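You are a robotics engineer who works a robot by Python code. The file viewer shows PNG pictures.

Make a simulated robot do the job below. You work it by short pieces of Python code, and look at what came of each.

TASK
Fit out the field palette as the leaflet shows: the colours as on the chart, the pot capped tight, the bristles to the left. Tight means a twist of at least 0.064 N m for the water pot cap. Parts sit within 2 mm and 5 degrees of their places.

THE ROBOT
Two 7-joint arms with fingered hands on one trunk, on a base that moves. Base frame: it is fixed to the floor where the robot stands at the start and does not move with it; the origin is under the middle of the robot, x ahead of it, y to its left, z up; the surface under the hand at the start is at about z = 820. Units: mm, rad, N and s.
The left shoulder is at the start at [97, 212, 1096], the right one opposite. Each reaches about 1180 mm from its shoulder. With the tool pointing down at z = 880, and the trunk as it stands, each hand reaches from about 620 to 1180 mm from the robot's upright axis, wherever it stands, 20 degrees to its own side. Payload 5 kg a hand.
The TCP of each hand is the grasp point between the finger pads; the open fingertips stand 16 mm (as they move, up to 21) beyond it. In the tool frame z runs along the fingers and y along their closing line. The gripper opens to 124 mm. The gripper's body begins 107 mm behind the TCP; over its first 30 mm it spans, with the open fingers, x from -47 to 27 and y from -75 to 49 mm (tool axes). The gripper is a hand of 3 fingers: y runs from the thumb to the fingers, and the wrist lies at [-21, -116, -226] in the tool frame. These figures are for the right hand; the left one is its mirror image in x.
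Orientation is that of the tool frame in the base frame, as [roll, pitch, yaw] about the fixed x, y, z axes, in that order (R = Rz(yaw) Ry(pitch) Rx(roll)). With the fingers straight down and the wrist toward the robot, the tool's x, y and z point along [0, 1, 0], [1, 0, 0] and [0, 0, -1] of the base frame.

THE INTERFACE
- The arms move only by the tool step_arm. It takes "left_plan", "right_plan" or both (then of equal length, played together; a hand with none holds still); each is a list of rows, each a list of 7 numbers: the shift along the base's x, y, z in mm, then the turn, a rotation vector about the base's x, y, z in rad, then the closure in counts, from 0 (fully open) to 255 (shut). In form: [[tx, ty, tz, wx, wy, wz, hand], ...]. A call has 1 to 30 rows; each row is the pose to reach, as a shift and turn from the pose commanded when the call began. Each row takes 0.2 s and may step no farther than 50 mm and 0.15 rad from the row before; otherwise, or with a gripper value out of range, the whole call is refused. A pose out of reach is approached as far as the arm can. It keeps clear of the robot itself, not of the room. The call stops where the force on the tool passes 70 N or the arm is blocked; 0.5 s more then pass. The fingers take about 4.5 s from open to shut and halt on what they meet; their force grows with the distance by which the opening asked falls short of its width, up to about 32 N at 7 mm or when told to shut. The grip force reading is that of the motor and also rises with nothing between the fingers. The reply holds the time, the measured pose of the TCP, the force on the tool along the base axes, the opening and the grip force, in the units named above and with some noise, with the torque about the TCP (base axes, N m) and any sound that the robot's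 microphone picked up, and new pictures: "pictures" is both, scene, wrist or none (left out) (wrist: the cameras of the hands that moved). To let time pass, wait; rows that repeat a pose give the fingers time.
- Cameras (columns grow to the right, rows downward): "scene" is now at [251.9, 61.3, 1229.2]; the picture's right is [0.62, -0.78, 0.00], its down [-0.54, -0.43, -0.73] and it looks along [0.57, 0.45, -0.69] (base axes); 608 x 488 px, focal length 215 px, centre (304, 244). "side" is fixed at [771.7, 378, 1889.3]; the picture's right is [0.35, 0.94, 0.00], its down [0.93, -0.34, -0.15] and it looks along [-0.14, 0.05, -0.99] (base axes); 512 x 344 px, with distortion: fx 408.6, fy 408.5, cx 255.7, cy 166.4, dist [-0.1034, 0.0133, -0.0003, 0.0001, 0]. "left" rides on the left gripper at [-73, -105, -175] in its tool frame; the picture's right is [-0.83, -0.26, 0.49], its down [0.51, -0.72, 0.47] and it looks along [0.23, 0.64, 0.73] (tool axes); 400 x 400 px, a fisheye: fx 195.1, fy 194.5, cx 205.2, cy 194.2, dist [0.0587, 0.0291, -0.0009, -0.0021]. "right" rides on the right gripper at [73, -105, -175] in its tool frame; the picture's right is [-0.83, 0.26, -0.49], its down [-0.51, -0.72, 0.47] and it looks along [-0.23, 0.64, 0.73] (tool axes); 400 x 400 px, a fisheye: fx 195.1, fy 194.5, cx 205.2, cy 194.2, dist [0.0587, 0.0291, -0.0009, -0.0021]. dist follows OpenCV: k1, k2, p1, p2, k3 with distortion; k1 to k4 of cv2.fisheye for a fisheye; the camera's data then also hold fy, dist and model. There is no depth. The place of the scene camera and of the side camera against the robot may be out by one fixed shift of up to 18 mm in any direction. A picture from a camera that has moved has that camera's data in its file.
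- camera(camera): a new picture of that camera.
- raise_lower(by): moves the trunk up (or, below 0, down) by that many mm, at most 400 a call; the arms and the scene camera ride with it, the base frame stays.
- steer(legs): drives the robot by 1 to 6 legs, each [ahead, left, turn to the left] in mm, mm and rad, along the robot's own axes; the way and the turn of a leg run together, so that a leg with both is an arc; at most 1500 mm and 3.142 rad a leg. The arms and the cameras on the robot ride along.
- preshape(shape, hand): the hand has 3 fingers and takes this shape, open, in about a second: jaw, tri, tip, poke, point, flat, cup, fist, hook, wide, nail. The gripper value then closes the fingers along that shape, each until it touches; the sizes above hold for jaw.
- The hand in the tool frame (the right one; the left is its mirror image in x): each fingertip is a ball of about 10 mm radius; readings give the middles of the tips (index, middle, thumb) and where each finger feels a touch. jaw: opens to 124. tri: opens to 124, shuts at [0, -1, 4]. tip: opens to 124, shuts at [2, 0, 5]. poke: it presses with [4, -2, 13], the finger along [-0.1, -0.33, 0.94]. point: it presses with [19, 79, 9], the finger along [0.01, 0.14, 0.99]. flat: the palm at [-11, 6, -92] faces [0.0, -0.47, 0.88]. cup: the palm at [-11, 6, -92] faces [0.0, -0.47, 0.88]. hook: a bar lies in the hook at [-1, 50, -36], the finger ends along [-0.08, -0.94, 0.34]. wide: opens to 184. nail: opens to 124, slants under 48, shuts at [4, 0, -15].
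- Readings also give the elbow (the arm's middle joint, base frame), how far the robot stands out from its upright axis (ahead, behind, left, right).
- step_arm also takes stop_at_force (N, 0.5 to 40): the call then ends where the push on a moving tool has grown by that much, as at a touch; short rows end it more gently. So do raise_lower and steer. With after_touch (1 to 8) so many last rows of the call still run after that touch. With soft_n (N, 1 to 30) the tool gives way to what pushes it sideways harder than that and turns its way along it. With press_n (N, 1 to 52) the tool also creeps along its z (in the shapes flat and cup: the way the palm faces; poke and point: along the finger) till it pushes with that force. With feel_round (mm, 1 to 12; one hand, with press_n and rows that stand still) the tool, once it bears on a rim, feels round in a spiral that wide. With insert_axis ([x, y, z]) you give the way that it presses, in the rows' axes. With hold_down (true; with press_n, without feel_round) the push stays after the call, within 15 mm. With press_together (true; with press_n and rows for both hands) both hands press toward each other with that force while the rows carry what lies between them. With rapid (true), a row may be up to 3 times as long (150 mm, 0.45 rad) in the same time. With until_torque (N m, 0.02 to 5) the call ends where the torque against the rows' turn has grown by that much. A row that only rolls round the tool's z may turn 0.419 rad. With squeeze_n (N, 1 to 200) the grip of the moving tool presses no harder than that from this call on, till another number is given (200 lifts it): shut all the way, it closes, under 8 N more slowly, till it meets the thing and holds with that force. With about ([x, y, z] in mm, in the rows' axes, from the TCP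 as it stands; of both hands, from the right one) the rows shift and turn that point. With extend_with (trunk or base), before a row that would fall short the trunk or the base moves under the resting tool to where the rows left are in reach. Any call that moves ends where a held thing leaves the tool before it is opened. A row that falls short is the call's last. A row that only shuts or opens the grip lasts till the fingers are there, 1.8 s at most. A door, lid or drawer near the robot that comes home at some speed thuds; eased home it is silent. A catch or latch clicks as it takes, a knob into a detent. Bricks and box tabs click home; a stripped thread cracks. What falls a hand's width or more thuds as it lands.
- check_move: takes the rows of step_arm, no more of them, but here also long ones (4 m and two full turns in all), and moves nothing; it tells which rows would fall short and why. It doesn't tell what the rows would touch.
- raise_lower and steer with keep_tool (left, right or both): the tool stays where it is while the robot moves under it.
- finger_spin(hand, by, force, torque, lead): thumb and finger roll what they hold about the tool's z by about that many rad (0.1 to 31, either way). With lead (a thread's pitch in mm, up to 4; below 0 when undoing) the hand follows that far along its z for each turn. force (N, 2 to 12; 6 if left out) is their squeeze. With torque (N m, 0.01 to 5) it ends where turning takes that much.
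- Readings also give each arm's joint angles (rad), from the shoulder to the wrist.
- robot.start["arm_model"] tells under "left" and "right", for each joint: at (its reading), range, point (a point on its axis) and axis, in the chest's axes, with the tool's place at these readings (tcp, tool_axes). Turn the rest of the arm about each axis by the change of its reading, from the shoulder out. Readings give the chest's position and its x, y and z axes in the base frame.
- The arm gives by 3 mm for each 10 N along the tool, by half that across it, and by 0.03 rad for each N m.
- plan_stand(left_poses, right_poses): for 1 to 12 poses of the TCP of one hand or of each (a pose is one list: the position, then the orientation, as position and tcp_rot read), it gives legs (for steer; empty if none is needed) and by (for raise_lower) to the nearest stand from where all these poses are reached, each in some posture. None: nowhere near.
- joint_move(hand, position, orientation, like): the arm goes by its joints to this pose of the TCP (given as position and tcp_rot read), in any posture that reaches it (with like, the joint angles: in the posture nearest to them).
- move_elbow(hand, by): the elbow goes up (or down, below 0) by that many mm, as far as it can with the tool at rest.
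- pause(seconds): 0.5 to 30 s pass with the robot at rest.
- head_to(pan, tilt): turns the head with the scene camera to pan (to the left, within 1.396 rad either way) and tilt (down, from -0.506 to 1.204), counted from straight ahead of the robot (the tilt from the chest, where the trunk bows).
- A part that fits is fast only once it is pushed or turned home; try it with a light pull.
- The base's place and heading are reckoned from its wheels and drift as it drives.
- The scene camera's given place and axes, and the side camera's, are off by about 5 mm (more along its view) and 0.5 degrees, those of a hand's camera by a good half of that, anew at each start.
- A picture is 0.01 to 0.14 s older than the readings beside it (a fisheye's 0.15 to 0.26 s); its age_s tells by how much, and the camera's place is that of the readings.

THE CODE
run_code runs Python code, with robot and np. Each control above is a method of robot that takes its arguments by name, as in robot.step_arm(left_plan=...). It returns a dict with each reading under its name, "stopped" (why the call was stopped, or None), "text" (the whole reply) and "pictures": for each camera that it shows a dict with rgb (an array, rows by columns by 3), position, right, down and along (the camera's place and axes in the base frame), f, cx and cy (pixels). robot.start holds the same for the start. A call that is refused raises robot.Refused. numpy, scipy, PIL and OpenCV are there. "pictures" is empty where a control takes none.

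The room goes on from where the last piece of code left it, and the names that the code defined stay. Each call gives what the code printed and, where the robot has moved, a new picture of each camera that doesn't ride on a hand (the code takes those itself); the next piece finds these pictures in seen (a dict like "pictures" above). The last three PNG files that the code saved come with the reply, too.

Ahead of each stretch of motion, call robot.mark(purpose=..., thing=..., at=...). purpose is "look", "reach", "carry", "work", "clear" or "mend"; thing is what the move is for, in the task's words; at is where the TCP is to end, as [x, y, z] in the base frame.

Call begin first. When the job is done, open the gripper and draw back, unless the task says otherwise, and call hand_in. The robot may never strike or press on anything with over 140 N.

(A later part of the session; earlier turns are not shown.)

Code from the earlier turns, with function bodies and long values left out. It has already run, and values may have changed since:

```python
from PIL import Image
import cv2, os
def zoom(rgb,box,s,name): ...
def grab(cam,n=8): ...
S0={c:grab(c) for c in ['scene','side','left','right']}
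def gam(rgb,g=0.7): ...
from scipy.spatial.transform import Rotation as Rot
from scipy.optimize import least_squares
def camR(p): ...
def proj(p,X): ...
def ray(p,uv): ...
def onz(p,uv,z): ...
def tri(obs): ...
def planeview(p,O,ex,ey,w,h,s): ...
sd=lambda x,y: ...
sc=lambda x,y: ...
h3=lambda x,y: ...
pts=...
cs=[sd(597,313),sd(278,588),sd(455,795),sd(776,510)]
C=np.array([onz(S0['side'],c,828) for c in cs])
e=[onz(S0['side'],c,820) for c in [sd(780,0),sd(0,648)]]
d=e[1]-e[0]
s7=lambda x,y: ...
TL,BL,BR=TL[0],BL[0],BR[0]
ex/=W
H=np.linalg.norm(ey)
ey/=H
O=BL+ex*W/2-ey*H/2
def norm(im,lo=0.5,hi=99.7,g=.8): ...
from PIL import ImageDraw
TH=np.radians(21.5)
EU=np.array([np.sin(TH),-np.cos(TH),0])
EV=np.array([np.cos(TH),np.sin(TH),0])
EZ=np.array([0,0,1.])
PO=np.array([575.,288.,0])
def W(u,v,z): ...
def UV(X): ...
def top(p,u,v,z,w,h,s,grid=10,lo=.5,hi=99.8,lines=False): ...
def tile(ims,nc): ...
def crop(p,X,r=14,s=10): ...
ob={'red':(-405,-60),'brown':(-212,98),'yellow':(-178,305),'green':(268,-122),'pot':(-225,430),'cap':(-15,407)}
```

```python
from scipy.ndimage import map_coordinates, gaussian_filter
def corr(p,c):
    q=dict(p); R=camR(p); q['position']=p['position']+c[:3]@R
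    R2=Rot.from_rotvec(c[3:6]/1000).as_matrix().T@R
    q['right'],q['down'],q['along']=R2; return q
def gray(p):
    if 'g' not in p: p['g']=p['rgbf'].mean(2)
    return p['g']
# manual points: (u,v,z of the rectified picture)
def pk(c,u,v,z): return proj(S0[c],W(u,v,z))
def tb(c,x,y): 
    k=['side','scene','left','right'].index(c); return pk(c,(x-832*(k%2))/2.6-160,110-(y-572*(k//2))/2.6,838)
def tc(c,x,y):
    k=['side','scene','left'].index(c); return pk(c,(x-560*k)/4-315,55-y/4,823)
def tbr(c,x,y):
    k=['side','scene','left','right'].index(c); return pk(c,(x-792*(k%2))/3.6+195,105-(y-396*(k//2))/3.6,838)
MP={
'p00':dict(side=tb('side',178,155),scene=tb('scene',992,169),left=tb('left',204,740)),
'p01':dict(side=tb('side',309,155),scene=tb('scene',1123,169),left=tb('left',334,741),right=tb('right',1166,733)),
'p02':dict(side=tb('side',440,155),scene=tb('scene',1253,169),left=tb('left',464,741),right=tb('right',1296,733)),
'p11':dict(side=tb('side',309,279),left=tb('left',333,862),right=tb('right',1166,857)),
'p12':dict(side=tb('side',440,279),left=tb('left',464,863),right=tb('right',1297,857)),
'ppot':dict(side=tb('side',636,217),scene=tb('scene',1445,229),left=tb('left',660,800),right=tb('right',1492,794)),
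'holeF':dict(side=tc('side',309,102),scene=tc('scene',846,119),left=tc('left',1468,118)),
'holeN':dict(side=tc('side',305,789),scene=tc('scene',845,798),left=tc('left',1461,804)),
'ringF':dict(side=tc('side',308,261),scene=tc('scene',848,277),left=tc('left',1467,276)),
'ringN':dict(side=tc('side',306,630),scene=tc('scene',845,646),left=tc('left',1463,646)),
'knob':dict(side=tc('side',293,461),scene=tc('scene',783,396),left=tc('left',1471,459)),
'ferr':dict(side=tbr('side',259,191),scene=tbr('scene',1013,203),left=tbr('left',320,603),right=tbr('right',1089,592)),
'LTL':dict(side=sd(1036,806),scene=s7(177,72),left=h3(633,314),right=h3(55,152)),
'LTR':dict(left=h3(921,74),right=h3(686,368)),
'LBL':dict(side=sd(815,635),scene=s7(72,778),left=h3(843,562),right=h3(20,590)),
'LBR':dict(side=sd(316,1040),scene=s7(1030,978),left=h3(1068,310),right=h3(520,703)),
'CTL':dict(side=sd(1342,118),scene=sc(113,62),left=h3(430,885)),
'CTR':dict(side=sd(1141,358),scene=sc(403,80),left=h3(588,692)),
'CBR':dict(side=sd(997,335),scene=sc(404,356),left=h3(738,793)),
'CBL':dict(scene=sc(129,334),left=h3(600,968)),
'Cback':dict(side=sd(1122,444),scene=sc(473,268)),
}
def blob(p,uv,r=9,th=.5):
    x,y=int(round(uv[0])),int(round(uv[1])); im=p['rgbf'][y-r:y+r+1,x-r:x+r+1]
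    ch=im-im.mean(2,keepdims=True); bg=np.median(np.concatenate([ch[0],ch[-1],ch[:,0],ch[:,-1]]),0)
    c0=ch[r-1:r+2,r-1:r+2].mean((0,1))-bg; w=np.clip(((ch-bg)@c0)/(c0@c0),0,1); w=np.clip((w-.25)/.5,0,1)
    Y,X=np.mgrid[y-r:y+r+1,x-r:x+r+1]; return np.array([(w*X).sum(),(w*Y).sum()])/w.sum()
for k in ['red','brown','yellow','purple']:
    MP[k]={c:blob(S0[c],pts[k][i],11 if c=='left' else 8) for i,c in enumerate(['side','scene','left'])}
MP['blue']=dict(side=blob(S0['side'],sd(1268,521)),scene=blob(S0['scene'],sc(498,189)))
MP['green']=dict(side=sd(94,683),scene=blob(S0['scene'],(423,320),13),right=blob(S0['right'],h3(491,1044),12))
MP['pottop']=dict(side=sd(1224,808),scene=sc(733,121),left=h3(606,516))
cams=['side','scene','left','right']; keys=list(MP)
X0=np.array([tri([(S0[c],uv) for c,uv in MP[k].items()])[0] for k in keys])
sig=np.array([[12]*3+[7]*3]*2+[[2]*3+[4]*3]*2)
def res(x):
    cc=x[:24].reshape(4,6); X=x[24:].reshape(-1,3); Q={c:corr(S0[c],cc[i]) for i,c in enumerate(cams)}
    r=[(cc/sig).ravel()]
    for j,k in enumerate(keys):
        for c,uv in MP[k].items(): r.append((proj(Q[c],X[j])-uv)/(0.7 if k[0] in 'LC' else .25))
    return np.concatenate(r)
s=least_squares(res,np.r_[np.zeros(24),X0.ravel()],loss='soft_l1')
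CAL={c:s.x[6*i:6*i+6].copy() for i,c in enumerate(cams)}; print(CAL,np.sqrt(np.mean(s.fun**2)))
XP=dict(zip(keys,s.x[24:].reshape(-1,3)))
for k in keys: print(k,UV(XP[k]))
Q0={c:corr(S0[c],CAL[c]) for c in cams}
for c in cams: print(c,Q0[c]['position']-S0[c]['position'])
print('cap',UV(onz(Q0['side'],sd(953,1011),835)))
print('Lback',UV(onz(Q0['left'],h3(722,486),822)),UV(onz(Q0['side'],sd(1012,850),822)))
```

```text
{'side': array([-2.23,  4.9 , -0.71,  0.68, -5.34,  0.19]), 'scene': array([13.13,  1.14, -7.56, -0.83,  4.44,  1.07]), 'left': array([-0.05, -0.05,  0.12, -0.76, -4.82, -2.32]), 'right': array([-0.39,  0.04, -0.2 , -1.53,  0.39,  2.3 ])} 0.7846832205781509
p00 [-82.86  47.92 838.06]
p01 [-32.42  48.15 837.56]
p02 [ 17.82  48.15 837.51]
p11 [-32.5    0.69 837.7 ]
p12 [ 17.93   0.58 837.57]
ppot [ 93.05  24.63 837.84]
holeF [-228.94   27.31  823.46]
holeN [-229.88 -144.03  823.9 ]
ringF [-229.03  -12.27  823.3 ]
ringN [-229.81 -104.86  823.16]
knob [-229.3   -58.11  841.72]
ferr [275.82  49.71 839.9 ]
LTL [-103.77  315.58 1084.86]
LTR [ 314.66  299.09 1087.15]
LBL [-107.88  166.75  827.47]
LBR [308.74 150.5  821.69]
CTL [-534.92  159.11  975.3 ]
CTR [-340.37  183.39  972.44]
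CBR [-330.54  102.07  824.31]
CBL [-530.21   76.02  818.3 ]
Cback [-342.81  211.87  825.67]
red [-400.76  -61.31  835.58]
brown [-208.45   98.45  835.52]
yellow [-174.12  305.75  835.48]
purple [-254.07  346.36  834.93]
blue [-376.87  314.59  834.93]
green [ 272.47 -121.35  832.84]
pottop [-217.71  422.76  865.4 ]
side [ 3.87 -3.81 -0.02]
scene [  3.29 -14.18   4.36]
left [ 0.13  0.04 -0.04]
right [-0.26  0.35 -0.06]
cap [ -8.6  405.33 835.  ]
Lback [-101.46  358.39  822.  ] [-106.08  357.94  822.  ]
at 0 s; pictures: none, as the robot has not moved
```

```python
def Rphi(phi):
    a=np.radians(phi); y=np.cos(a)*EU+np.sin(a)*EV; z=-EZ; return np.stack([np.cross(y,z),y,z],1)
def phiof(R): return np.degrees(np.arctan2(R[:,1]@EV,R[:,1]@EU))
def pose6(u,v,z,phi): return list(map(float,np.r_[W(u,v,z),Rot.from_matrix(Rphi(phi)).as_euler('xyz')]))
def panfit(p,u,v,z=835.3,show=False):
    s=3; im=planeview(p,W(u,v,z),EU,-EV,56,56,s); r=im.shape[0]//2
    ch=im-im.mean(2,keepdims=True); bg=np.median(np.concatenate([ch[0],ch[-1],ch[:,0],ch[:,-1]]),0)*.5
    c0=ch[r-9:r+9,r-9:r+9].mean((0,1))-bg; w=((ch-bg)@c0)/(c0@c0); w=np.clip((w-.3)/.4,0,1)
    n,lab=cv2.connectedComponents((w>0).astype(np.uint8)); w=w*(lab==lab[r,r])
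    Y,X=np.mgrid[:2*r,:2*r]; U=u+(X+.5)/s-28; V=v-((Y+.5)/s-28); m=w.sum(); cu,cv=(w*U).sum()/m,(w*V).sum()/m
    Cv=np.array([[(w*(U-cu)**2).sum(),(w*(U-cu)*(V-cv)).sum()],[0,(w*(V-cv)**2).sum()]])/m; Cv[1,0]=Cv[0,1]
    e,E=np.linalg.eigh(Cv); return np.array([cu,cv,np.degrees(np.arctan2(E[1,1],E[0,1]))%180,*np.sqrt(12*e)])
for k in ['yellow','red','brown','green','blue','purple']:
    for c in MP[k]: print(k,c,panfit(Q0[c],*UV(XP[k])[:2]))
top(Q0['side'],-218,423,855,80,80,8).save('a.png')
LP=dict(yellow=(-174,306,837,-35),red=(-401,-61,837,65),brown=(-208,98,837,20),purple=(-254,346,837,15),blue=(-377,315,837,-23),blue2=(-377,315,837,157),pot=(-218,423,850,35),cap=(-9,405,836,-15),py=(-83,48,850,0),pp=(18,0,850,0),ppot=(93,25,865,0),ppot2=(93,25,865,90),pl=(-229,-58,840,90),pl0=(-229,-58,840,0),pl2=(-33,24,865,0))
RP=dict(green=(272,-121,837,120),pg=(-83,0,850,180),brush=(320,52,845,93),pb=(22,-56,850,90))
for k,v in LP.items():
    r=robot.plan_stand(left_poses=[pose6(*v)]); print(k,r['text'])
for k,v in RP.items():
    r=robot.plan_stand(right_poses=[pose6(*v)]); print(k,r['text'])
r=robot.plan_stand(left_poses=[pose6(*LP[k]) for k in ['yellow','red','brown','purple','blue','pot','cap','py','pp','ppot','pl','pl2']],right_poses=[pose6(*v) for v in RP.values()]); print(r['text'])
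```

```text
yellow side [-173.86  305.68   52.16   18.59   28.88]
yellow scene [-174.66  305.67   72.12   20.45   28.6 ]
yellow left [-174.04  306.57   59.69   18.23   28.44]
red side [-401.14  -61.32  152.52   18.17   28.17]
red scene [-401.11  -60.68  151.63   17.35   29.05]
red left [-400.94  -61.43  152.73   18.21   28.76]
brown side [-208.8    98.49  109.84   15.84   26.6 ]
brown scene [-208.89   98.68  117.44   14.02   25.08]
brown left [-208.09   98.63  111.51   16.76   28.58]
green side [ 272.76 -121.99   20.1    17.42   26.3 ]
green scene [ 272.4  -122.5    33.99   18.56   29.26]
green right [ 271.77 -120.56   32.28   18.54   27.62]
blue side [-376.6   314.65   62.71   18.86   28.4 ]
blue scene [-377.2   314.29   89.76   23.15   30.43]
purple side [-253.73  346.27  106.72   18.16   28.18]
purple scene [-254.05  345.42  111.79   17.58   29.24]
purple left [-254.28  346.75  102.76   18.19   27.58]
yellow legs: [[150.0, 75.0, 0.0]]
by: 0.0
red legs: []
by: 0.0
brown legs: []
by: 0.0
purple legs: [[75.0, 75.0, 0.0]]
by: -100.0
blue legs: [[150.0, 150.0, 0.0]]
by: 0.0
blue2 legs: []
by: 0.0
pot legs: [[150.0, 75.0, 0.0]]
by: 0.0
cap legs: [[150.0, 150.0, 0.0]]
by: 0.0
py legs: []
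by: 0.0
pp legs: []
by: 0.0
ppot legs: []
by: 0.0
ppot2 legs: []
by: 0.0
pl legs: []
by: 100.0
pl0 legs: []
by: 0.0
pl2 legs: []
by: 0.0
green legs: []
by: 0.0
pg legs: []
by: 0.0
brush legs: []
by: 0.0
pb legs: []
by: 0.0
legs: [[300.0, -75.0, 0.0], [0.0, 0.0, -0.262]]
by: 200.0
at 0 s; pictures: scene, side, a.png
```

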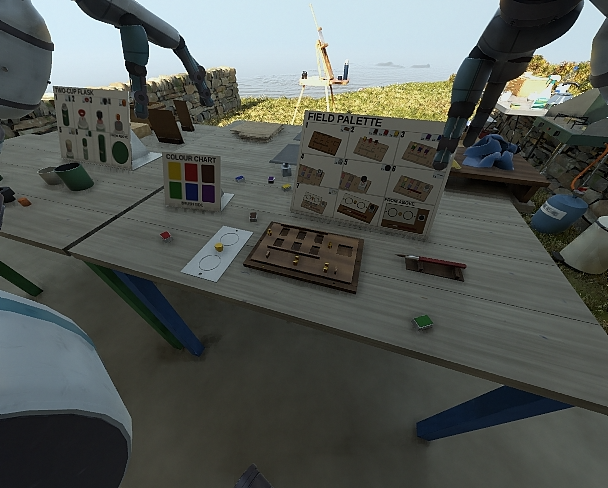

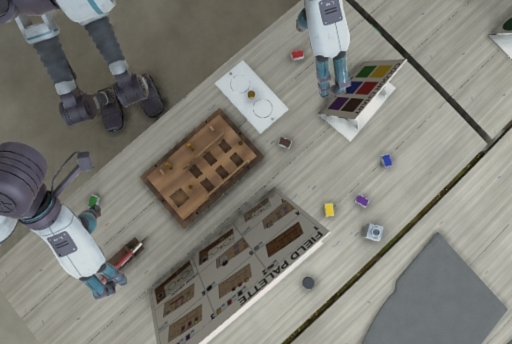

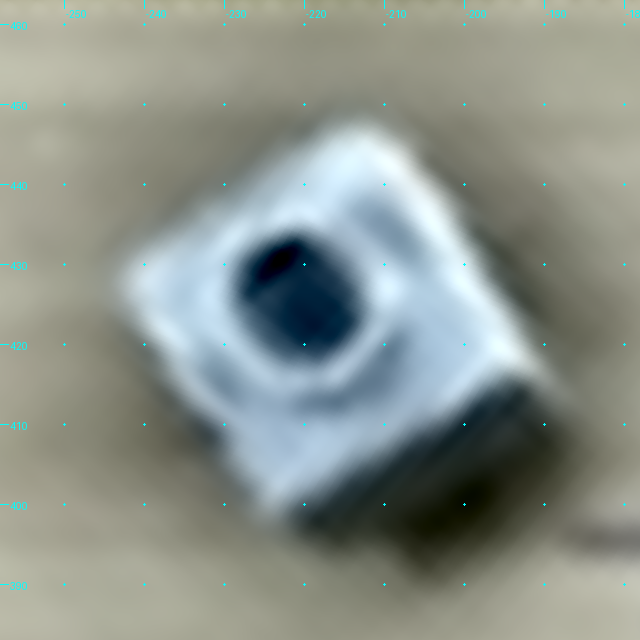

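```python
AM=robot.start['arm_model']
def rv(a,t):
    a=np.asarray(a,float); a=a/np.linalg.norm(a); K=np.array([[0,-a[2],a[1]],[a[2],0,-a[0]],[-a[1],a[0],0]]); return np.eye(3)+np.sin(t)*K+(1-np.cos(t))*K@K
def isect(m,ids):
    A=np.zeros((3,3)); b=np.zeros(3)
    for i in ids:
        d=np.array(m['axis'][i]); M=np.eye(3)-np.outer(d,d); A+=M; b+=M@np.array(m['point'][i])
    return np.linalg.solve(A,b)
for h in AM:
    m=AM[h]; m['S']=isect(m,[0,1,2]); m['Wr']=isect(m,[4,5,6]); m['E']=np.array(m['point'][3]); m['R']=np.array(m['tool_axes']).T
    m['wt']=m['R'].T@(m['Wr']-m['tcp'])
    print(h,m['S'],m['E'],isect(m,[2,3,4]),m['Wr'],np.linalg.norm(m['E']-m['S']),np.linalg.norm(m['Wr']-m['E']),m['wt'],m['R'].T@m['axis'][6])
def fk(h,q,jac=False):
    m=AM[h]; R=np.eye(3); t=np.zeros(3); ax=[];pt=[]
    for i in range(7):
        a=np.array(m['axis'][i]); p=np.array(m['point'][i]); ax.append(R@a); pt.append(R@p+t)
        Ri=rv(a,q[i]-m['at'][i]); t=R@(p-Ri@p)+t; R=R@Ri
    X=R@m['tcp']+t; RR=R@m['R']
    if jac:
        J=np.array([np.r_[np.cross(ax[i],X-pt[i]),ax[i]*300] for i in range(7)]).T
        return X,RR,pt[3],J
    return X,RR,pt[3]
def sub2(a1,a2,p,q):
    # rot(a1,t1) rot(a2,t2) p = q
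    c=a1@a2; al=(c*(a2@p)-a1@q)/(c*c-1); be=(c*(a1@q)-a2@p)/(c*c-1); n=np.cross(a1,a2)
    g2=(p@p-al*al-be*be-2*al*be*c)/(n@n)
    if g2<0: return []
    def ang(a,x,y):
        x=x-a*(a@x); y=y-a*(a@y); return np.arctan2(a@np.cross(x,y),x@y)
    return [(ang(a1,z,q),ang(a2,p,z)) for z in [al*a1+be*a2+s*np.sqrt(g2)*n for s in (1,-1)]]
def three(ax,R):
    out=[]
    for t1,t2 in sub2(ax[0],ax[1],ax[2],R@ax[2]):
        R3=(rv(ax[0],t1)@rv(ax[1],t2)).T@R; out.append([t1,t2,Rot.from_matrix(R3).as_rotvec()@ax[2]])
    return out
def ik(h,X,R,sw):
    m=AM[h]; ax=[np.array(a)/np.linalg.norm(a) for a in m['axis']]; at=np.array(m['at']); rg=np.array(m['range']); mid=rg.mean(1)
    Wp=X+R@m['wt']; S=m['S']; l1=np.linalg.norm(m['E']-S); l2=np.linalg.norm(m['Wr']-m['E']); d=np.linalg.norm(Wp-S)
    if d>l1+l2-1 or d<250: return None
    n=(Wp-S)/d; a=(l1*l1-l2*l2+d*d)/(2*d); r=np.sqrt(l1*l1-a*a)
    dn=np.array([.5,0,-.87]); e1=dn-n*(n@dn); e1/=np.linalg.norm(e1); e2=np.cross(n,e1)*(1 if h=='left' else -1)
    E=S+a*n+r*(np.cos(sw)*e1+np.sin(sw)*e2)
    def fr(S,E,Wp):
        x=(E-S)/l1; f=(Wp-E)/l2; z=np.cross(x,f); z/=np.linalg.norm(z); return np.stack([x,np.cross(z,x),z],1),np.arccos(x@f)
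    F0,b0=fr(S,m['E'],m['Wr']); F1,b1=fr(S,E,Wp); Rs=F1@F0.T; d4=b1-b0
    Rw=(Rs@rv(ax[3],d4)).T@R@m['R'].T
    def best(sol,sl):
        o=[]
        for t in sol:
            q=(at[sl]+t-mid[sl]+np.pi)%(2*np.pi)-np.pi+mid[sl]; o.append((min((q-rg[sl,0]).min(),(rg[sl,1]-q).min()),q))
        return o
    A=[o for o in best(three(ax[:3],Rs),slice(0,3))]; B=[o for o in best(three(ax[4:],Rw),slice(4,7)) if o[1][1]<0]
    if not A or not B: return None
    A=max(A,key=lambda o:o[0]); B=B[0]; q4=at[3]+d4
    return np.r_[A[1],q4,B[1]],E,Wp,min(A[0],B[0],q4-.25,rg[3,1]-q4)
st=robot.start
CH=np.array(st['chest position']); CR=np.array(st['chest axes']).T
def chest_at(u,v,head,dz=0):
    Rz=rv(EZ,np.radians(head)); return W(u,v,0)+Rz@np.array([80.6-dz*.2,0,1106.7+dz]),Rz@rv([0,1,0],np.radians(35.7*(1-dz/300)))
def segd(a,b,Pts):
    d=b-a; t=np.clip((Pts-a)@d/(d@d),0,1); return np.linalg.norm(Pts-a-t[:,None]*d,axis=1).min()
def quad(a,b,c,d,n=25):
    s=np.linspace(0,1,n); return np.array([(1-t)*((1-x)*a+x*b)+t*((1-x)*d+x*c) for x in s for t in s])
LEAF=quad(XP['LTL'],XP['LTR'],XP['LBR'],XP['LBL'],35); CHART=quad(XP['CTL'],XP['CTR'],XP['CBR'],XP['CBL'],18)
OBS=np.r_[LEAF,CHART]
def evalpose(h,ch,P_,sws=np.radians(np.arange(20,141,20))):
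    c,Rc=ch; o=[]
    for sw in sws:
        s=ik(h,Rc.T@(W(*P_[:3])-c),Rc.T@Rphi(P_[3]),sw)
        if s is None: continue
        E=c+Rc@s[1]; Wp=c+Rc@s[2]; o.append((round(np.degrees(sw)),round(s[3],2),round(segd(E,Wp,OBS)),round(E[2])))
    return o
print(UV(np.zeros(3)))
for sw in [60,70,80,90]: print(ik('left',CR.T@(np.array(st['left_position'])-CH),CR.T@Rot.from_euler('xyz',st['left_tcp_rot']).as_matrix(),np.radians(sw)))
for stand in [(57,-640,0,0),(-40,-530,0,100),(-150,-500,0,150),(-150,-480,0,250)]:
    print(stand); ch=chest_at(*stand)
    for h,D in [('left',LP),('right',RP)]:
        for k,v in D.items(): print('  ',k,[tuple(map(float,o)) for o in evalpose(h,ch,v) if o[1]>0 and o[3]>900][::2])
```

```text
left [ 20.   211.69  -0.01] [ 75.5 685.5 -51.1] [ 76.31 703.41 -67.85] [105.17 609.99 384.49] 479.7779627346191 443.0770047317282 [  21.39 -115.83 -225.51] [ 0.  -0.6 -0.8]
right [  20.   -211.72   -0.  ] [ 400.9 -312.3  273.8] [ 418.47 -330.06  275.77] [286.74  64.59 476.78] 479.76213888202113 443.0349261284165 [ -21.33 -115.8  -225.45] [-0.   0.6  0.8]
[  57.22 -640.54    0.  ]
(array([ 2.29,  1.76, -1.03,  1.99,  1.66, -1.53,  0.25]), array([-38.69, 687.09, -27.12]), array([104.1 , 610.57, 385.28]), np.float64(0.4760004069367121))
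(array([ 1.84,  1.86, -0.69,  1.99,  1.75, -1.38,  0.23]), array([-97.14, 676.93,  -3.84]), array([104.1 , 610.57, 385.28]), np.float64(0.520180717051387))
(array([ 1.6 ,  1.97, -0.56,  1.99,  1.85, -1.23,  0.2 ]), array([-150.62,  659.34,   26.04]), array([104.1 , 610.57, 385.28]), np.float64(0.520180717051387))
(array([ 1.43,  2.09, -0.52,  1.99,  1.96, -1.09,  0.14]), array([-197.5 ,  634.87,   61.61]), array([104.1 , 610.57, 385.28]), np.float64(0.4709448233654747))
(57, -640, 0, 0)
   yellow [(60.0, 0.07, 87.0, 1012.0), (100.0, 0.31, 124.0, 1111.0)]
   red [(60.0, 0.32, 325.0, 914.0), (100.0, 0.31, 325.0, 1181.0)]
   brown [(60.0, 0.61, 139.0, 923.0), (100.0, 0.61, 139.0, 1162.0)]
   purple [(20.0, 0.2, 34.0, 917.0), (60.0, 0.52, 66.0, 1000.0), (100.0, 0.47, 109.0, 1120.0)]
   blue []
   blue2 [(60.0, 0.19, 75.0, 955.0), (100.0, 0.53, 108.0, 1141.0), (140.0, 0.3, 127.0, 1296.0)]
   pot [(20.0, 0.44, 59.0, 950.0), (60.0, 0.55, 78.0, 1019.0), (100.0, 0.55, 121.0, 1119.0)]
   cap []
   py [(60.0, 0.49, 203.0, 917.0), (100.0, 0.49, 209.0, 1167.0)]
   pp [(60.0, 0.34, 250.0, 902.0), (100.0, 0.34, 250.0, 1165.0)]
   ppot [(60.0, 0.42, 231.0, 911.0), (100.0, 0.42, 233.0, 1166.0)]
   ppot2 [(80.0, 0.16, 246.0, 1019.0), (120.0, 0.16, 349.0, 1295.0)]
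   pl []
   pl0 [(60.0, 0.35, 235.0, 912.0), (100.0, 0.35, 235.0, 1175.0)]
   pl2 [(60.0, 0.41, 239.0, 917.0), (100.0, 0.41, 241.0, 1175.0)]
   green [(80.0, 0.16, 434.0, 995.0), (120.0, 0.16, 434.0, 1271.0)]
   pg [(60.0, 0.33, 246.0, 916.0), (100.0, 0.4, 246.0, 1116.0), (140.0, 0.03, 246.0, 1301.0)]
   brush [(80.0, 0.54, 310.0, 1009.0), (120.0, 0.34, 310.0, 1254.0)]
   pb [(80.0, 0.26, 393.0, 989.0), (120.0, 0.41, 413.0, 1248.0)]
(-40, -530, 0, 100)
   yellow [(60.0, 0.21, 55.0, 997.0), (100.0, 0.61, 139.0, 1157.0)]
   red [(80.0, 0.03, 325.0, 1004.0), (120.0, 0.03, 325.0, 1271.0)]
   brown [(60.0, 0.34, 139.0, 913.0), (100.0, 0.34, 139.0, 1161.0), (140.0, 0.31, 139.0, 1391.0)]
   purple [(40.0, 0.38, 29.0, 912.0), (80.0, 0.84, 89.0, 1064.0), (120.0, 0.35, 152.0, 1245.0)]
   blue [(60.0, 0.15, 61.0, 1008.0), (100.0, 0.51, 129.0, 1149.0), (140.0, 0.01, 182.0, 1280.0)]
   blue2 [(60.0, 0.05, 66.0, 950.0), (100.0, 0.37, 109.0, 1164.0), (140.0, 0.36, 128.0, 1360.0)]
   pot [(40.0, 0.56, 34.0, 934.0), (80.0, 0.99, 103.0, 1077.0), (120.0, 0.28, 175.0, 1246.0)]
   cap [(20.0, 0.2, 52.0, 960.0), (60.0, 0.51, 78.0, 1034.0), (100.0, 0.59, 81.0, 1152.0)]
   py [(60.0, 0.27, 191.0, 923.0), (100.0, 0.27, 200.0, 1179.0), (140.0, 0.16, 209.0, 1411.0)]
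   pp [(60.0, 0.19, 215.0, 927.0), (100.0, 0.19, 242.0, 1189.0), (140.0, 0.12, 250.0, 1421.0)]
   ppot [(60.0, 0.3, 171.0, 946.0), (100.0, 0.3, 233.0, 1205.0)]
   ppot2 [(80.0, 0.14, 159.0, 1082.0), (120.0, 0.15, 346.0, 1347.0)]
   pl []
   pl0 [(80.0, 0.09, 235.0, 1019.0), (120.0, 0.09, 235.0, 1285.0)]
   pl2 [(60.0, 0.21, 213.0, 931.0), (100.0, 0.21, 235.0, 1193.0), (140.0, 0.21, 241.0, 1428.0)]
   green [(60.0, 0.08, 434.0, 916.0), (100.0, 0.08, 434.0, 1179.0), (140.0, 0.08, 434.0, 1411.0)]
   pg [(60.0, 0.6, 246.0, 978.0), (100.0, 0.6, 246.0, 1214.0)]
   brush [(60.0, 0.4, 310.0, 943.0), (100.0, 0.4, 310.0, 1192.0)]
   pb [(60.0, 0.13, 401.0, 955.0), (100.0, 0.13, 413.0, 1223.0), (140.0, 0.13, 413.0, 1444.0)]
(-150, -500, 0, 150)
   yellow [(40.0, 0.12, 31.0, 955.0), (80.0, 0.55, 108.0, 1093.0), (120.0, 0.36, 171.0, 1259.0)]
   red []
   brown [(60.0, 0.29, 139.0, 933.0), (100.0, 0.29, 139.0, 1171.0), (140.0, 0.29, 139.0, 1397.0)]
   purple [(40.0, 0.46, 28.0, 921.0), (80.0, 0.94, 94.0, 1075.0), (120.0, 0.38, 163.0, 1264.0)]
   blue [(40.0, 0.03, 28.0, 948.0), (80.0, 0.46, 99.0, 1080.0), (120.0, 0.43, 175.0, 1245.0)]
   blue2 [(80.0, 0.1, 92.0, 1071.0), (120.0, 0.27, 124.0, 1288.0)]
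   pot [(20.0, 0.46, 21.0, 907.0), (60.0, 0.84, 65.0, 1009.0), (100.0, 1.0, 157.0, 1181.0), (140.0, 0.18, 204.0, 1342.0)]
   cap [(20.0, 0.34, 69.0, 997.0), (60.0, 0.63, 89.0, 1066.0), (100.0, 0.61, 94.0, 1175.0)]
   py [(60.0, 0.3, 176.0, 959.0), (100.0, 0.3, 188.0, 1205.0), (140.0, 0.11, 209.0, 1425.0)]
   pp [(60.0, 0.29, 161.0, 979.0), (100.0, 0.29, 225.0, 1228.0)]
   ppot [(60.0, 0.43, 135.0, 1000.0), (100.0, 0.43, 233.0, 1245.0)]
   ppot2 [(60.0, 0.02, 128.0, 1021.0), (100.0, 0.36, 298.0, 1271.0), (140.0, 0.08, 349.0, 1469.0)]
   pl []
   pl0 [(60.0, 0.04, 235.0, 917.0), (100.0, 0.04, 235.0, 1155.0), (140.0, 0.04, 235.0, 1385.0)]
   pl2 [(60.0, 0.27, 182.0, 974.0), (100.0, 0.27, 218.0, 1225.0)]
   green [(60.0, 0.23, 434.0, 930.0), (100.0, 0.23, 434.0, 1171.0), (140.0, 0.23, 434.0, 1397.0)]
   pg [(40.0, 0.51, 246.0, 913.0), (80.0, 0.53, 246.0, 1129.0), (120.0, 0.27, 246.0, 1357.0)]
   brush [(60.0, 0.51, 310.0, 965.0), (100.0, 0.51, 310.0, 1197.0), (140.0, 0.15, 310.0, 1407.0)]
   pb [(60.0, 0.07, 413.0, 996.0), (100.0, 0.07, 413.0, 1250.0)]
(-150, -480, 0, 250)
   yellow [(20.0, 0.01, 69.0, 994.0), (60.0, 0.37, 93.0, 1068.0), (100.0, 0.77, 165.0, 1205.0), (140.0, 0.09, 171.0, 1339.0)]
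   red [(40.0, 0.04, 325.0, 906.0), (80.0, 0.06, 325.0, 971.0), (120.0, 0.06, 325.0, 1131.0)]
   brown [(40.0, 0.42, 139.0, 906.0), (80.0, 0.42, 139.0, 1058.0), (120.0, 0.42, 139.0, 1273.0)]
   purple [(20.0, 0.34, 49.0, 955.0), (60.0, 0.72, 75.0, 1030.0), (100.0, 1.12, 138.0, 1184.0), (140.0, 0.22, 176.0, 1345.0)]
   blue [(40.0, 0.06, 61.0, 1008.0), (80.0, 0.45, 109.0, 1106.0), (120.0, 0.63, 176.0, 1249.0)]
   blue2 [(20.0, 0.21, 76.0, 918.0), (60.0, 0.11, 80.0, 1015.0), (100.0, 0.33, 114.0, 1197.0), (140.0, 0.07, 128.0, 1379.0)]
   pot [(20.0, 0.58, 60.0, 981.0), (60.0, 0.9, 92.0, 1055.0), (100.0, 1.03, 164.0, 1201.0), (140.0, 0.2, 207.0, 1350.0)]
   cap [(20.0, 0.46, 59.0, 1089.0), (60.0, 0.46, 77.0, 1136.0), (100.0, 0.46, 86.0, 1215.0)]
   py [(40.0, 0.42, 199.0, 941.0), (80.0, 0.42, 188.0, 1124.0), (120.0, 0.25, 203.0, 1342.0)]
   pp [(20.0, 0.42, 250.0, 912.0), (60.0, 0.42, 210.0, 1073.0), (100.0, 0.42, 248.0, 1292.0)]
   ppot [(20.0, 0.54, 233.0, 931.0), (60.0, 0.54, 187.0, 1099.0), (100.0, 0.43, 233.0, 1318.0)]
   ppot2 [(20.0, 0.11, 226.0, 959.0), (60.0, 0.24, 207.0, 1151.0), (100.0, 0.27, 334.0, 1370.0)]
   pl []
   pl0 [(60.0, 0.18, 235.0, 948.0), (100.0, 0.18, 235.0, 1124.0), (140.0, 0.13, 235.0, 1328.0)]
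   pl2 [(20.0, 0.39, 241.0, 901.0), (60.0, 0.39, 213.0, 1051.0), (100.0, 0.39, 229.0, 1273.0)]
   green [(40.0, 0.37, 434.0, 902.0), (80.0, 0.37, 434.0, 1052.0), (120.0, 0.37, 434.0, 1265.0)]
   pg [(20.0, 0.47, 246.0, 949.0), (60.0, 0.63, 246.0, 1122.0), (100.0, 0.36, 246.0, 1333.0)]
   brush [(40.0, 0.63, 310.0, 941.0), (80.0, 0.63, 310.0, 1109.0), (120.0, 0.41, 310.0, 1320.0)]
   pb [(20.0, 0.21, 413.0, 952.0), (60.0, 0.21, 413.0, 1137.0), (100.0, 0.14, 413.0, 1347.0)]
at 0 s; pictures: none, as the robot has not moved
```

```python
import itertools,time
LP2={k:LP[k] for k in ['yellow','red','brown','blue','cap','py','pp','ppot','pl0']}; LP2['pl90']=(-33,24,865,80); LP2['pl0']=(-229,-58,840,-10)
out=[]; t0=time.time()
for stand in itertools.product([-80,-30,20,70],[-560,-530,-500],[-10,0,10],[100,170,240]):
    ch=chest_at(*stand); sc_={}
    for h,D in [('left',LP2),('right',RP)]:
        for k,v in D.items():
            o=evalpose(h,ch,v,np.radians([90])); sc_[k]=min(o[0][1],(o[0][2]-60)/100) if o else -1
    k=min(sc_,key=sc_.get); out.append((sc_[k],stand,k,sc_['cap'],sc_['red'],sc_['green'],sc_['pb'],sc_['pl90']))
out.sort(reverse=True)
for o in out[:15]: print([x if not isinstance(x,np.floating) else float(x) for x in o])
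print(time.time()-t0)
# knee position
print(UV(onz(Q0['side'],h3(285,345),450)),UV(onz(Q0['side'],h3(440,280),450)),UV(onz(Q0['side'],h3(345,395),20)),UV(onz(Q0['side'],h3(470,350),20)))
print('legs',[UV(onz(Q0['scene'],np.array(q)/2,0)) for q in [(400,710),(845,878),(365,697)]])
```

```text
[0.14, (-80, -500, 0, 240), 'red', 0.14, 0.14, 0.29, 0.25, 0.17]
[0.11, (-80, -530, -10, 240), 'cap', 0.11, 0.18, 0.43, 0.33, 0.15]
[0.1, (-30, -500, 0, 240), 'cap', 0.1, 0.21, 0.24, 0.27, 0.12]
[0.1, (-80, -500, -10, 240), 'pl90', 0.23, 0.14, 0.37, 0.29, 0.1]
[0.08, (-80, -560, -10, 170), 'pl90', 0.11, 0.1, 0.36, 0.34, 0.08]
[0.06, (-30, -500, -10, 240), 'pl90', 0.17, 0.21, 0.32, 0.29, 0.06]
[0.06, (-30, -530, -10, 240), 'cap', 0.06, 0.25, 0.38, 0.32, 0.11]
[0.06, (-80, -530, 0, 170), 'red', 0.14, 0.06, 0.22, 0.19, 0.1]
[0.05, (-30, -500, 10, 170), 'green', 0.11, 0.11, 0.05, 0.09, 0.08]
[0.05, (-30, -530, 0, 170), 'pl90', 0.1, 0.14, 0.17, 0.23, 0.05]
[0.04, (20, -500, 0, 240), 'cap', 0.04, 0.29, 0.21, 0.28, 0.09]
[0.04, (-30, -560, -10, 170), 'pl90', 0.06, 0.18, 0.32, 0.37, 0.04]
[0.04, (-80, -500, 10, 170), 'red', 0.15, 0.04, 0.1, 0.05, 0.13]
[0.03, (20, -500, -10, 240), 'pl90', 0.1, 0.3, 0.28, 0.27, 0.03]
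[0.02, (70, -500, -10, 240), 'cap', 0.02, 0.37, 0.25, 0.16, 0.02]
1.9995696544647217
[ 170.56 -490.66  450.  ] [ -26.27 -423.52  450.  ] [ 201.37 -571.09   20.  ] [   5.38 -492.35   20.  ]
legs [array([-552.97, -135.97,    0.  ]), array([ 565.84, -147.29,    0.  ]), array([-666.25, -135.29,    0.  ])]
at 0 s; pictures: none, as the robot has not moved
```

```python
def L(x): return [float(a) for a in x]
LOG=[]
def keep(r):
    global last; last=r; LOG.append({k:v for k,v in r.items() if k!='pictures'}); return r
robot.mark(purpose='reach',thing='yellow colour pan',at=L(W(-174,306,837)))
r=keep(robot.raise_lower(by=220,keep_tool='both')); print(r['text'])
```

```text
clock: 4.1
left_position: [507.4, 589.3, 1132.0]
left_tcp_rot: [3.141, 0.0, 1.571]
left_wrist_force: [-0.3, 0.3, -0.4]
left_torque: [-0.03, 0.01, -0.01]
left_finger_gap: 123.6
left_gripper_force: 0.0
left_shape: jaw
left_fingertips: [[-9.2, 71.2, 4.0], [15.4, 71.2, 5.1], [0.6, -72.4, 1.7]]
left_joint angles: [0.232, 0.995, 0.693, 2.082, 1.145, -1.656, 0.108]
left_elbow: [51.7, 622.9, 1074.9]
right_position: [706.6, 86.4, 1099.6]
right_tcp_rot: [-3.139, 0.0, 1.57]
right_wrist_force: [-0.1, -0.6, 0.5]
right_torque: [0.02, -0.03, 0.02]
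right_finger_gap: 123.7
right_gripper_force: 0.1
right_shape: jaw
right_fingertips: [[8.8, 71.1, 3.6], [-16.2, 72.4, 4.3], [0.1, -71.6, 1.6]]
right_joint angles: [1.669, 0.374, -1.276, 1.854, 0.77, -1.689, 1.302]
right_elbow: [496.3, -354.1, 1218.6]
trunk travel left (down, up): [-505.0, 59.0]
robot x, y, heading: [0.2, 3.4, -0.0]
stands out: [803.0, 260.0, 711.0, 433.0]
chest position: [28.3, 0.4, 1323.4]
chest axes: [[0.9452, 0.0, -0.3264], [0.0, 1.0, 0.0], [0.3264, 0.0, 0.9452]]
head pan, tilt: [0.675, 0.757]
at 4 s; pictures: scene, side
```

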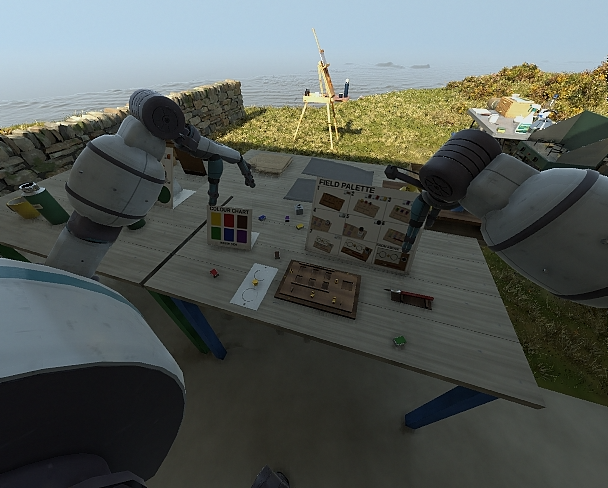

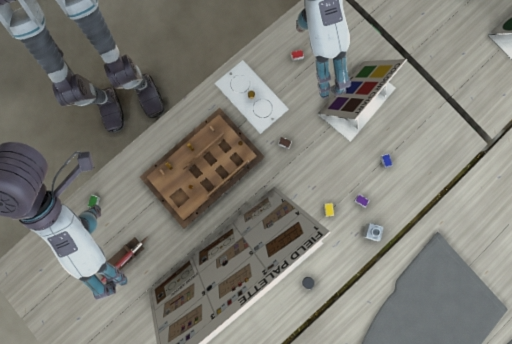

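```python
S1={c:grab(c,4) for c in cams}
p=corr(S1['scene'],CAL['scene'])
def Rof(r,h): return Rot.from_euler('xyz',r[h+'_tcp_rot']).as_matrix()
I=Image.fromarray(cv2.resize(gam(p['rgb'],.6),None,fx=2.6,fy=2.6,interpolation=cv2.INTER_CUBIC)); d=ImageDraw.Draw(I)
for h in ['left','right']:
    E=np.array(last[h+'_elbow']); Wp=np.array(last[h+'_position'])+Rof(last,h)@AM[h]['wt']; a=(E-Wp)/np.linalg.norm(E-Wp)
    n=np.cross(a,Wp-p['position']); n/=np.linalg.norm(n)
    for t in range(-50,451,50):
        for o,c in [(0,'white'),(40,'yellow'),(-40,'yellow'),(60,'red'),(-60,'red'),(80,'cyan'),(-80,'cyan')]:
            x,y=(proj(p,Wp+a*t+n*o)+.5)*2.6; d.ellipse([x-2,y-2,x+2,y+2],fill=c)
I.crop((0,150,1580,950)).save('a.png')
def chest_at(u,v,head,dz=220):
    Rz=rv(EZ,np.radians(head)); return W(u,v,0)+Rz@np.array([80.6-dz*52.3/220,0,1106.7+dz*.985]),Rz@rv([0,1,0],np.radians(35.7-dz*16.65/220))
for stand in [(-40,-520,0),(-80,-500,0),(-80,-500,-10),(-150,-500,0),(-150,-470,0),(-250,-470,0),(-250,-470,-15)]:
    ch=chest_at(*stand); print(stand)
    for phi in [0,-15,-30]: print('  cap',phi,[tuple(map(float,o)) for o in evalpose('left',ch,(-9,405,836,phi),np.radians([50,80,110]))])
    print('  ',{k:[float(o[1]) for o in evalpose(h,ch,v,np.radians([60,90]))] for h,D in [('left',LP2),('right',RP)] for k,v in D.items()})
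```

```text
(-40, -520, 0)
  cap 0 [(50.0, 0.6, 63.0, 1082.0), (80.0, 0.6, 69.0, 1150.0), (110.0, 0.46, 71.0, 1227.0)]
  cap -15 [(50.0, 0.38, 53.0, 1114.0), (80.0, 0.38, 61.0, 1161.0), (110.0, 0.38, 65.0, 1214.0)]
  cap -30 []
   {'yellow': [0.29, 0.56], 'red': [0.18, 0.18], 'brown': [0.49, 0.49], 'blue': [0.23, 0.46], 'cap': [0.38, 0.38], 'py': [0.43, 0.43], 'pp': [0.36, 0.36], 'ppot': [0.45, 0.45], 'pl0': [0.29, 0.29], 'pl90': [0.14, 0.14], 'green': [0.26, 0.26], 'pg': [0.67, 0.63], 'brush': [0.56, 0.56], 'pb': [0.28, 0.28]}
(-80, -500, 0)
  cap 0 [(50.0, 0.68, 71.0, 1071.0), (80.0, 0.68, 78.0, 1147.0), (110.0, 0.49, 79.0, 1233.0)]
  cap -15 [(50.0, 0.49, 66.0, 1098.0), (80.0, 0.49, 74.0, 1156.0), (110.0, 0.41, 78.0, 1222.0)]
  cap -30 [(50.0, 0.22, 46.0, 1137.0), (80.0, 0.22, 54.0, 1169.0), (110.0, 0.22, 60.0, 1205.0)]
   {'yellow': [0.33, 0.62], 'red': [0.1, 0.1], 'brown': [0.43, 0.43], 'blue': [0.25, 0.53], 'cap': [0.49, 0.49], 'py': [0.39, 0.39], 'pp': [0.34, 0.34], 'ppot': [0.45, 0.45], 'pl0': [0.23, 0.23], 'pl90': [0.14, 0.14], 'green': [0.27, 0.27], 'pg': [0.67, 0.67], 'brush': [0.55, 0.55], 'pb': [0.22, 0.22]}
(-80, -500, -10)
  cap 0 [(50.0, 0.66, 74.0, 1044.0), (80.0, 0.84, 82.0, 1132.0), (110.0, 0.59, 85.0, 1234.0)]
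  cap -15 [(50.0, 0.53, 73.0, 1065.0), (80.0, 0.69, 83.0, 1140.0), (110.0, 0.5, 88.0, 1227.0)]
  cap -30 [(50.0, 0.39, 60.0, 1090.0), (80.0, 0.52, 72.0, 1150.0), (110.0, 0.47, 80.0, 1219.0)]
   {'yellow': [0.29, 0.61], 'red': [0.1, 0.1], 'brown': [0.37, 0.37], 'blue': [0.21, 0.51], 'cap': [0.61, 0.69], 'py': [0.32, 0.32], 'pp': [0.26, 0.26], 'ppot': [0.37, 0.37], 'pl0': [0.18, 0.18], 'pl90': [0.07, 0.07], 'green': [0.34, 0.34], 'pg': [0.59, 0.53], 'brush': [0.65, 0.65], 'pb': [0.29, 0.29]}
(-150, -500, 0)
  cap 0 [(50.0, 0.59, 75.0, 1085.0), (80.0, 0.59, 81.0, 1154.0), (110.0, 0.46, 82.0, 1230.0)]
  cap -15 [(50.0, 0.37, 70.0, 1117.0), (80.0, 0.37, 77.0, 1164.0), (110.0, 0.37, 79.0, 1216.0)]
  cap -30 []
   {'yellow': [0.39, 0.68], 'red': [0.03, 0.03], 'brown': [0.42, 0.42], 'blue': [0.32, 0.6], 'cap': [0.37, 0.37], 'py': [0.42, 0.42], 'pp': [0.41, 0.41], 'ppot': [0.55, 0.55], 'pl0': [0.21, 0.21], 'pl90': [0.23, 0.23], 'green': [0.36, 0.36], 'pg': [0.65, 0.65], 'brush': [0.64, 0.64], 'pb': [0.2, 0.2]}
(-150, -470, 0)
  cap 0 [(50.0, 0.75, 82.0, 1064.0), (80.0, 0.75, 88.0, 1147.0), (110.0, 0.52, 89.0, 1241.0)]
  cap -15 [(50.0, 0.58, 82.0, 1087.0), (80.0, 0.58, 90.0, 1155.0), (110.0, 0.41, 93.0, 1230.0)]
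  cap -30 [(50.0, 0.37, 68.0, 1117.0), (80.0, 0.37, 78.0, 1164.0), (110.0, 0.37, 82.0, 1216.0)]
   {'yellow': [0.4, 0.71], 'red': [-0.02, -0.02], 'brown': [0.35, 0.35], 'blue': [0.32, 0.63], 'cap': [0.58, 0.58], 'py': [0.36, 0.36], 'pp': [0.36, 0.36], 'ppot': [0.49, 0.49], 'pl0': [0.15, 0.15], 'pl90': [0.18, 0.18], 'green': [0.31, 0.31], 'pg': [0.57, 0.57], 'brush': [0.57, 0.57], 'pb': [0.14, 0.14]}
(-250, -470, 0)
  cap 0 [(50.0, 0.58, 85.0, 1090.0), (80.0, 0.58, 90.0, 1158.0), (110.0, 0.46, 90.0, 1233.0)]
  cap -15 [(50.0, 0.35, 83.0, 1121.0), (80.0, 0.35, 89.0, 1167.0), (110.0, 0.35, 91.0, 1217.0)]
  cap -30 []
   {'yellow': [0.49, 0.79], 'red': [-0.08, -0.08], 'brown': [0.38, 0.38], 'blue': [0.41, 0.74], 'cap': [0.35, 0.35], 'py': [0.45, 0.45], 'pp': [0.5, 0.5], 'ppot': [0.66, 0.66], 'pl0': [0.17, 0.17], 'pl90': [0.21, 0.35], 'green': [0.48, 0.48], 'pg': [0.58, 0.58], 'brush': [0.73, 0.73], 'pb': [0.15, 0.15]}
(-250, -470, -15)
  cap 0 [(50.0, 0.78, 77.0, 1045.0), (80.0, 0.86, 97.0, 1136.0), (110.0, 0.65, 98.0, 1240.0)]
  cap -15 [(50.0, 0.66, 93.0, 1065.0), (80.0, 0.71, 105.0, 1143.0), (110.0, 0.5, 108.0, 1232.0)]
  cap -30 [(50.0, 0.52, 89.0, 1091.0), (80.0, 0.53, 100.0, 1152.0), (110.0, 0.44, 105.0, 1222.0)]
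   {'yellow': [0.44, 0.78], 'red': [-0.12, -0.12], 'brown': [0.27, 0.27], 'blue': [0.35, 0.7], 'cap': [0.71, 0.71], 'py': [0.32, 0.32], 'pp': [0.36, 0.36], 'ppot': [0.51, 0.51], 'pl0': [0.08, 0.08], 'pl90': [0.14, 0.23], 'green': [0.59, 0.59], 'pg': [0.73, 0.7], 'brush': [0.88, 0.88], 'pb': [0.27, 0.27]}
at 4 s; pictures: a.png
```

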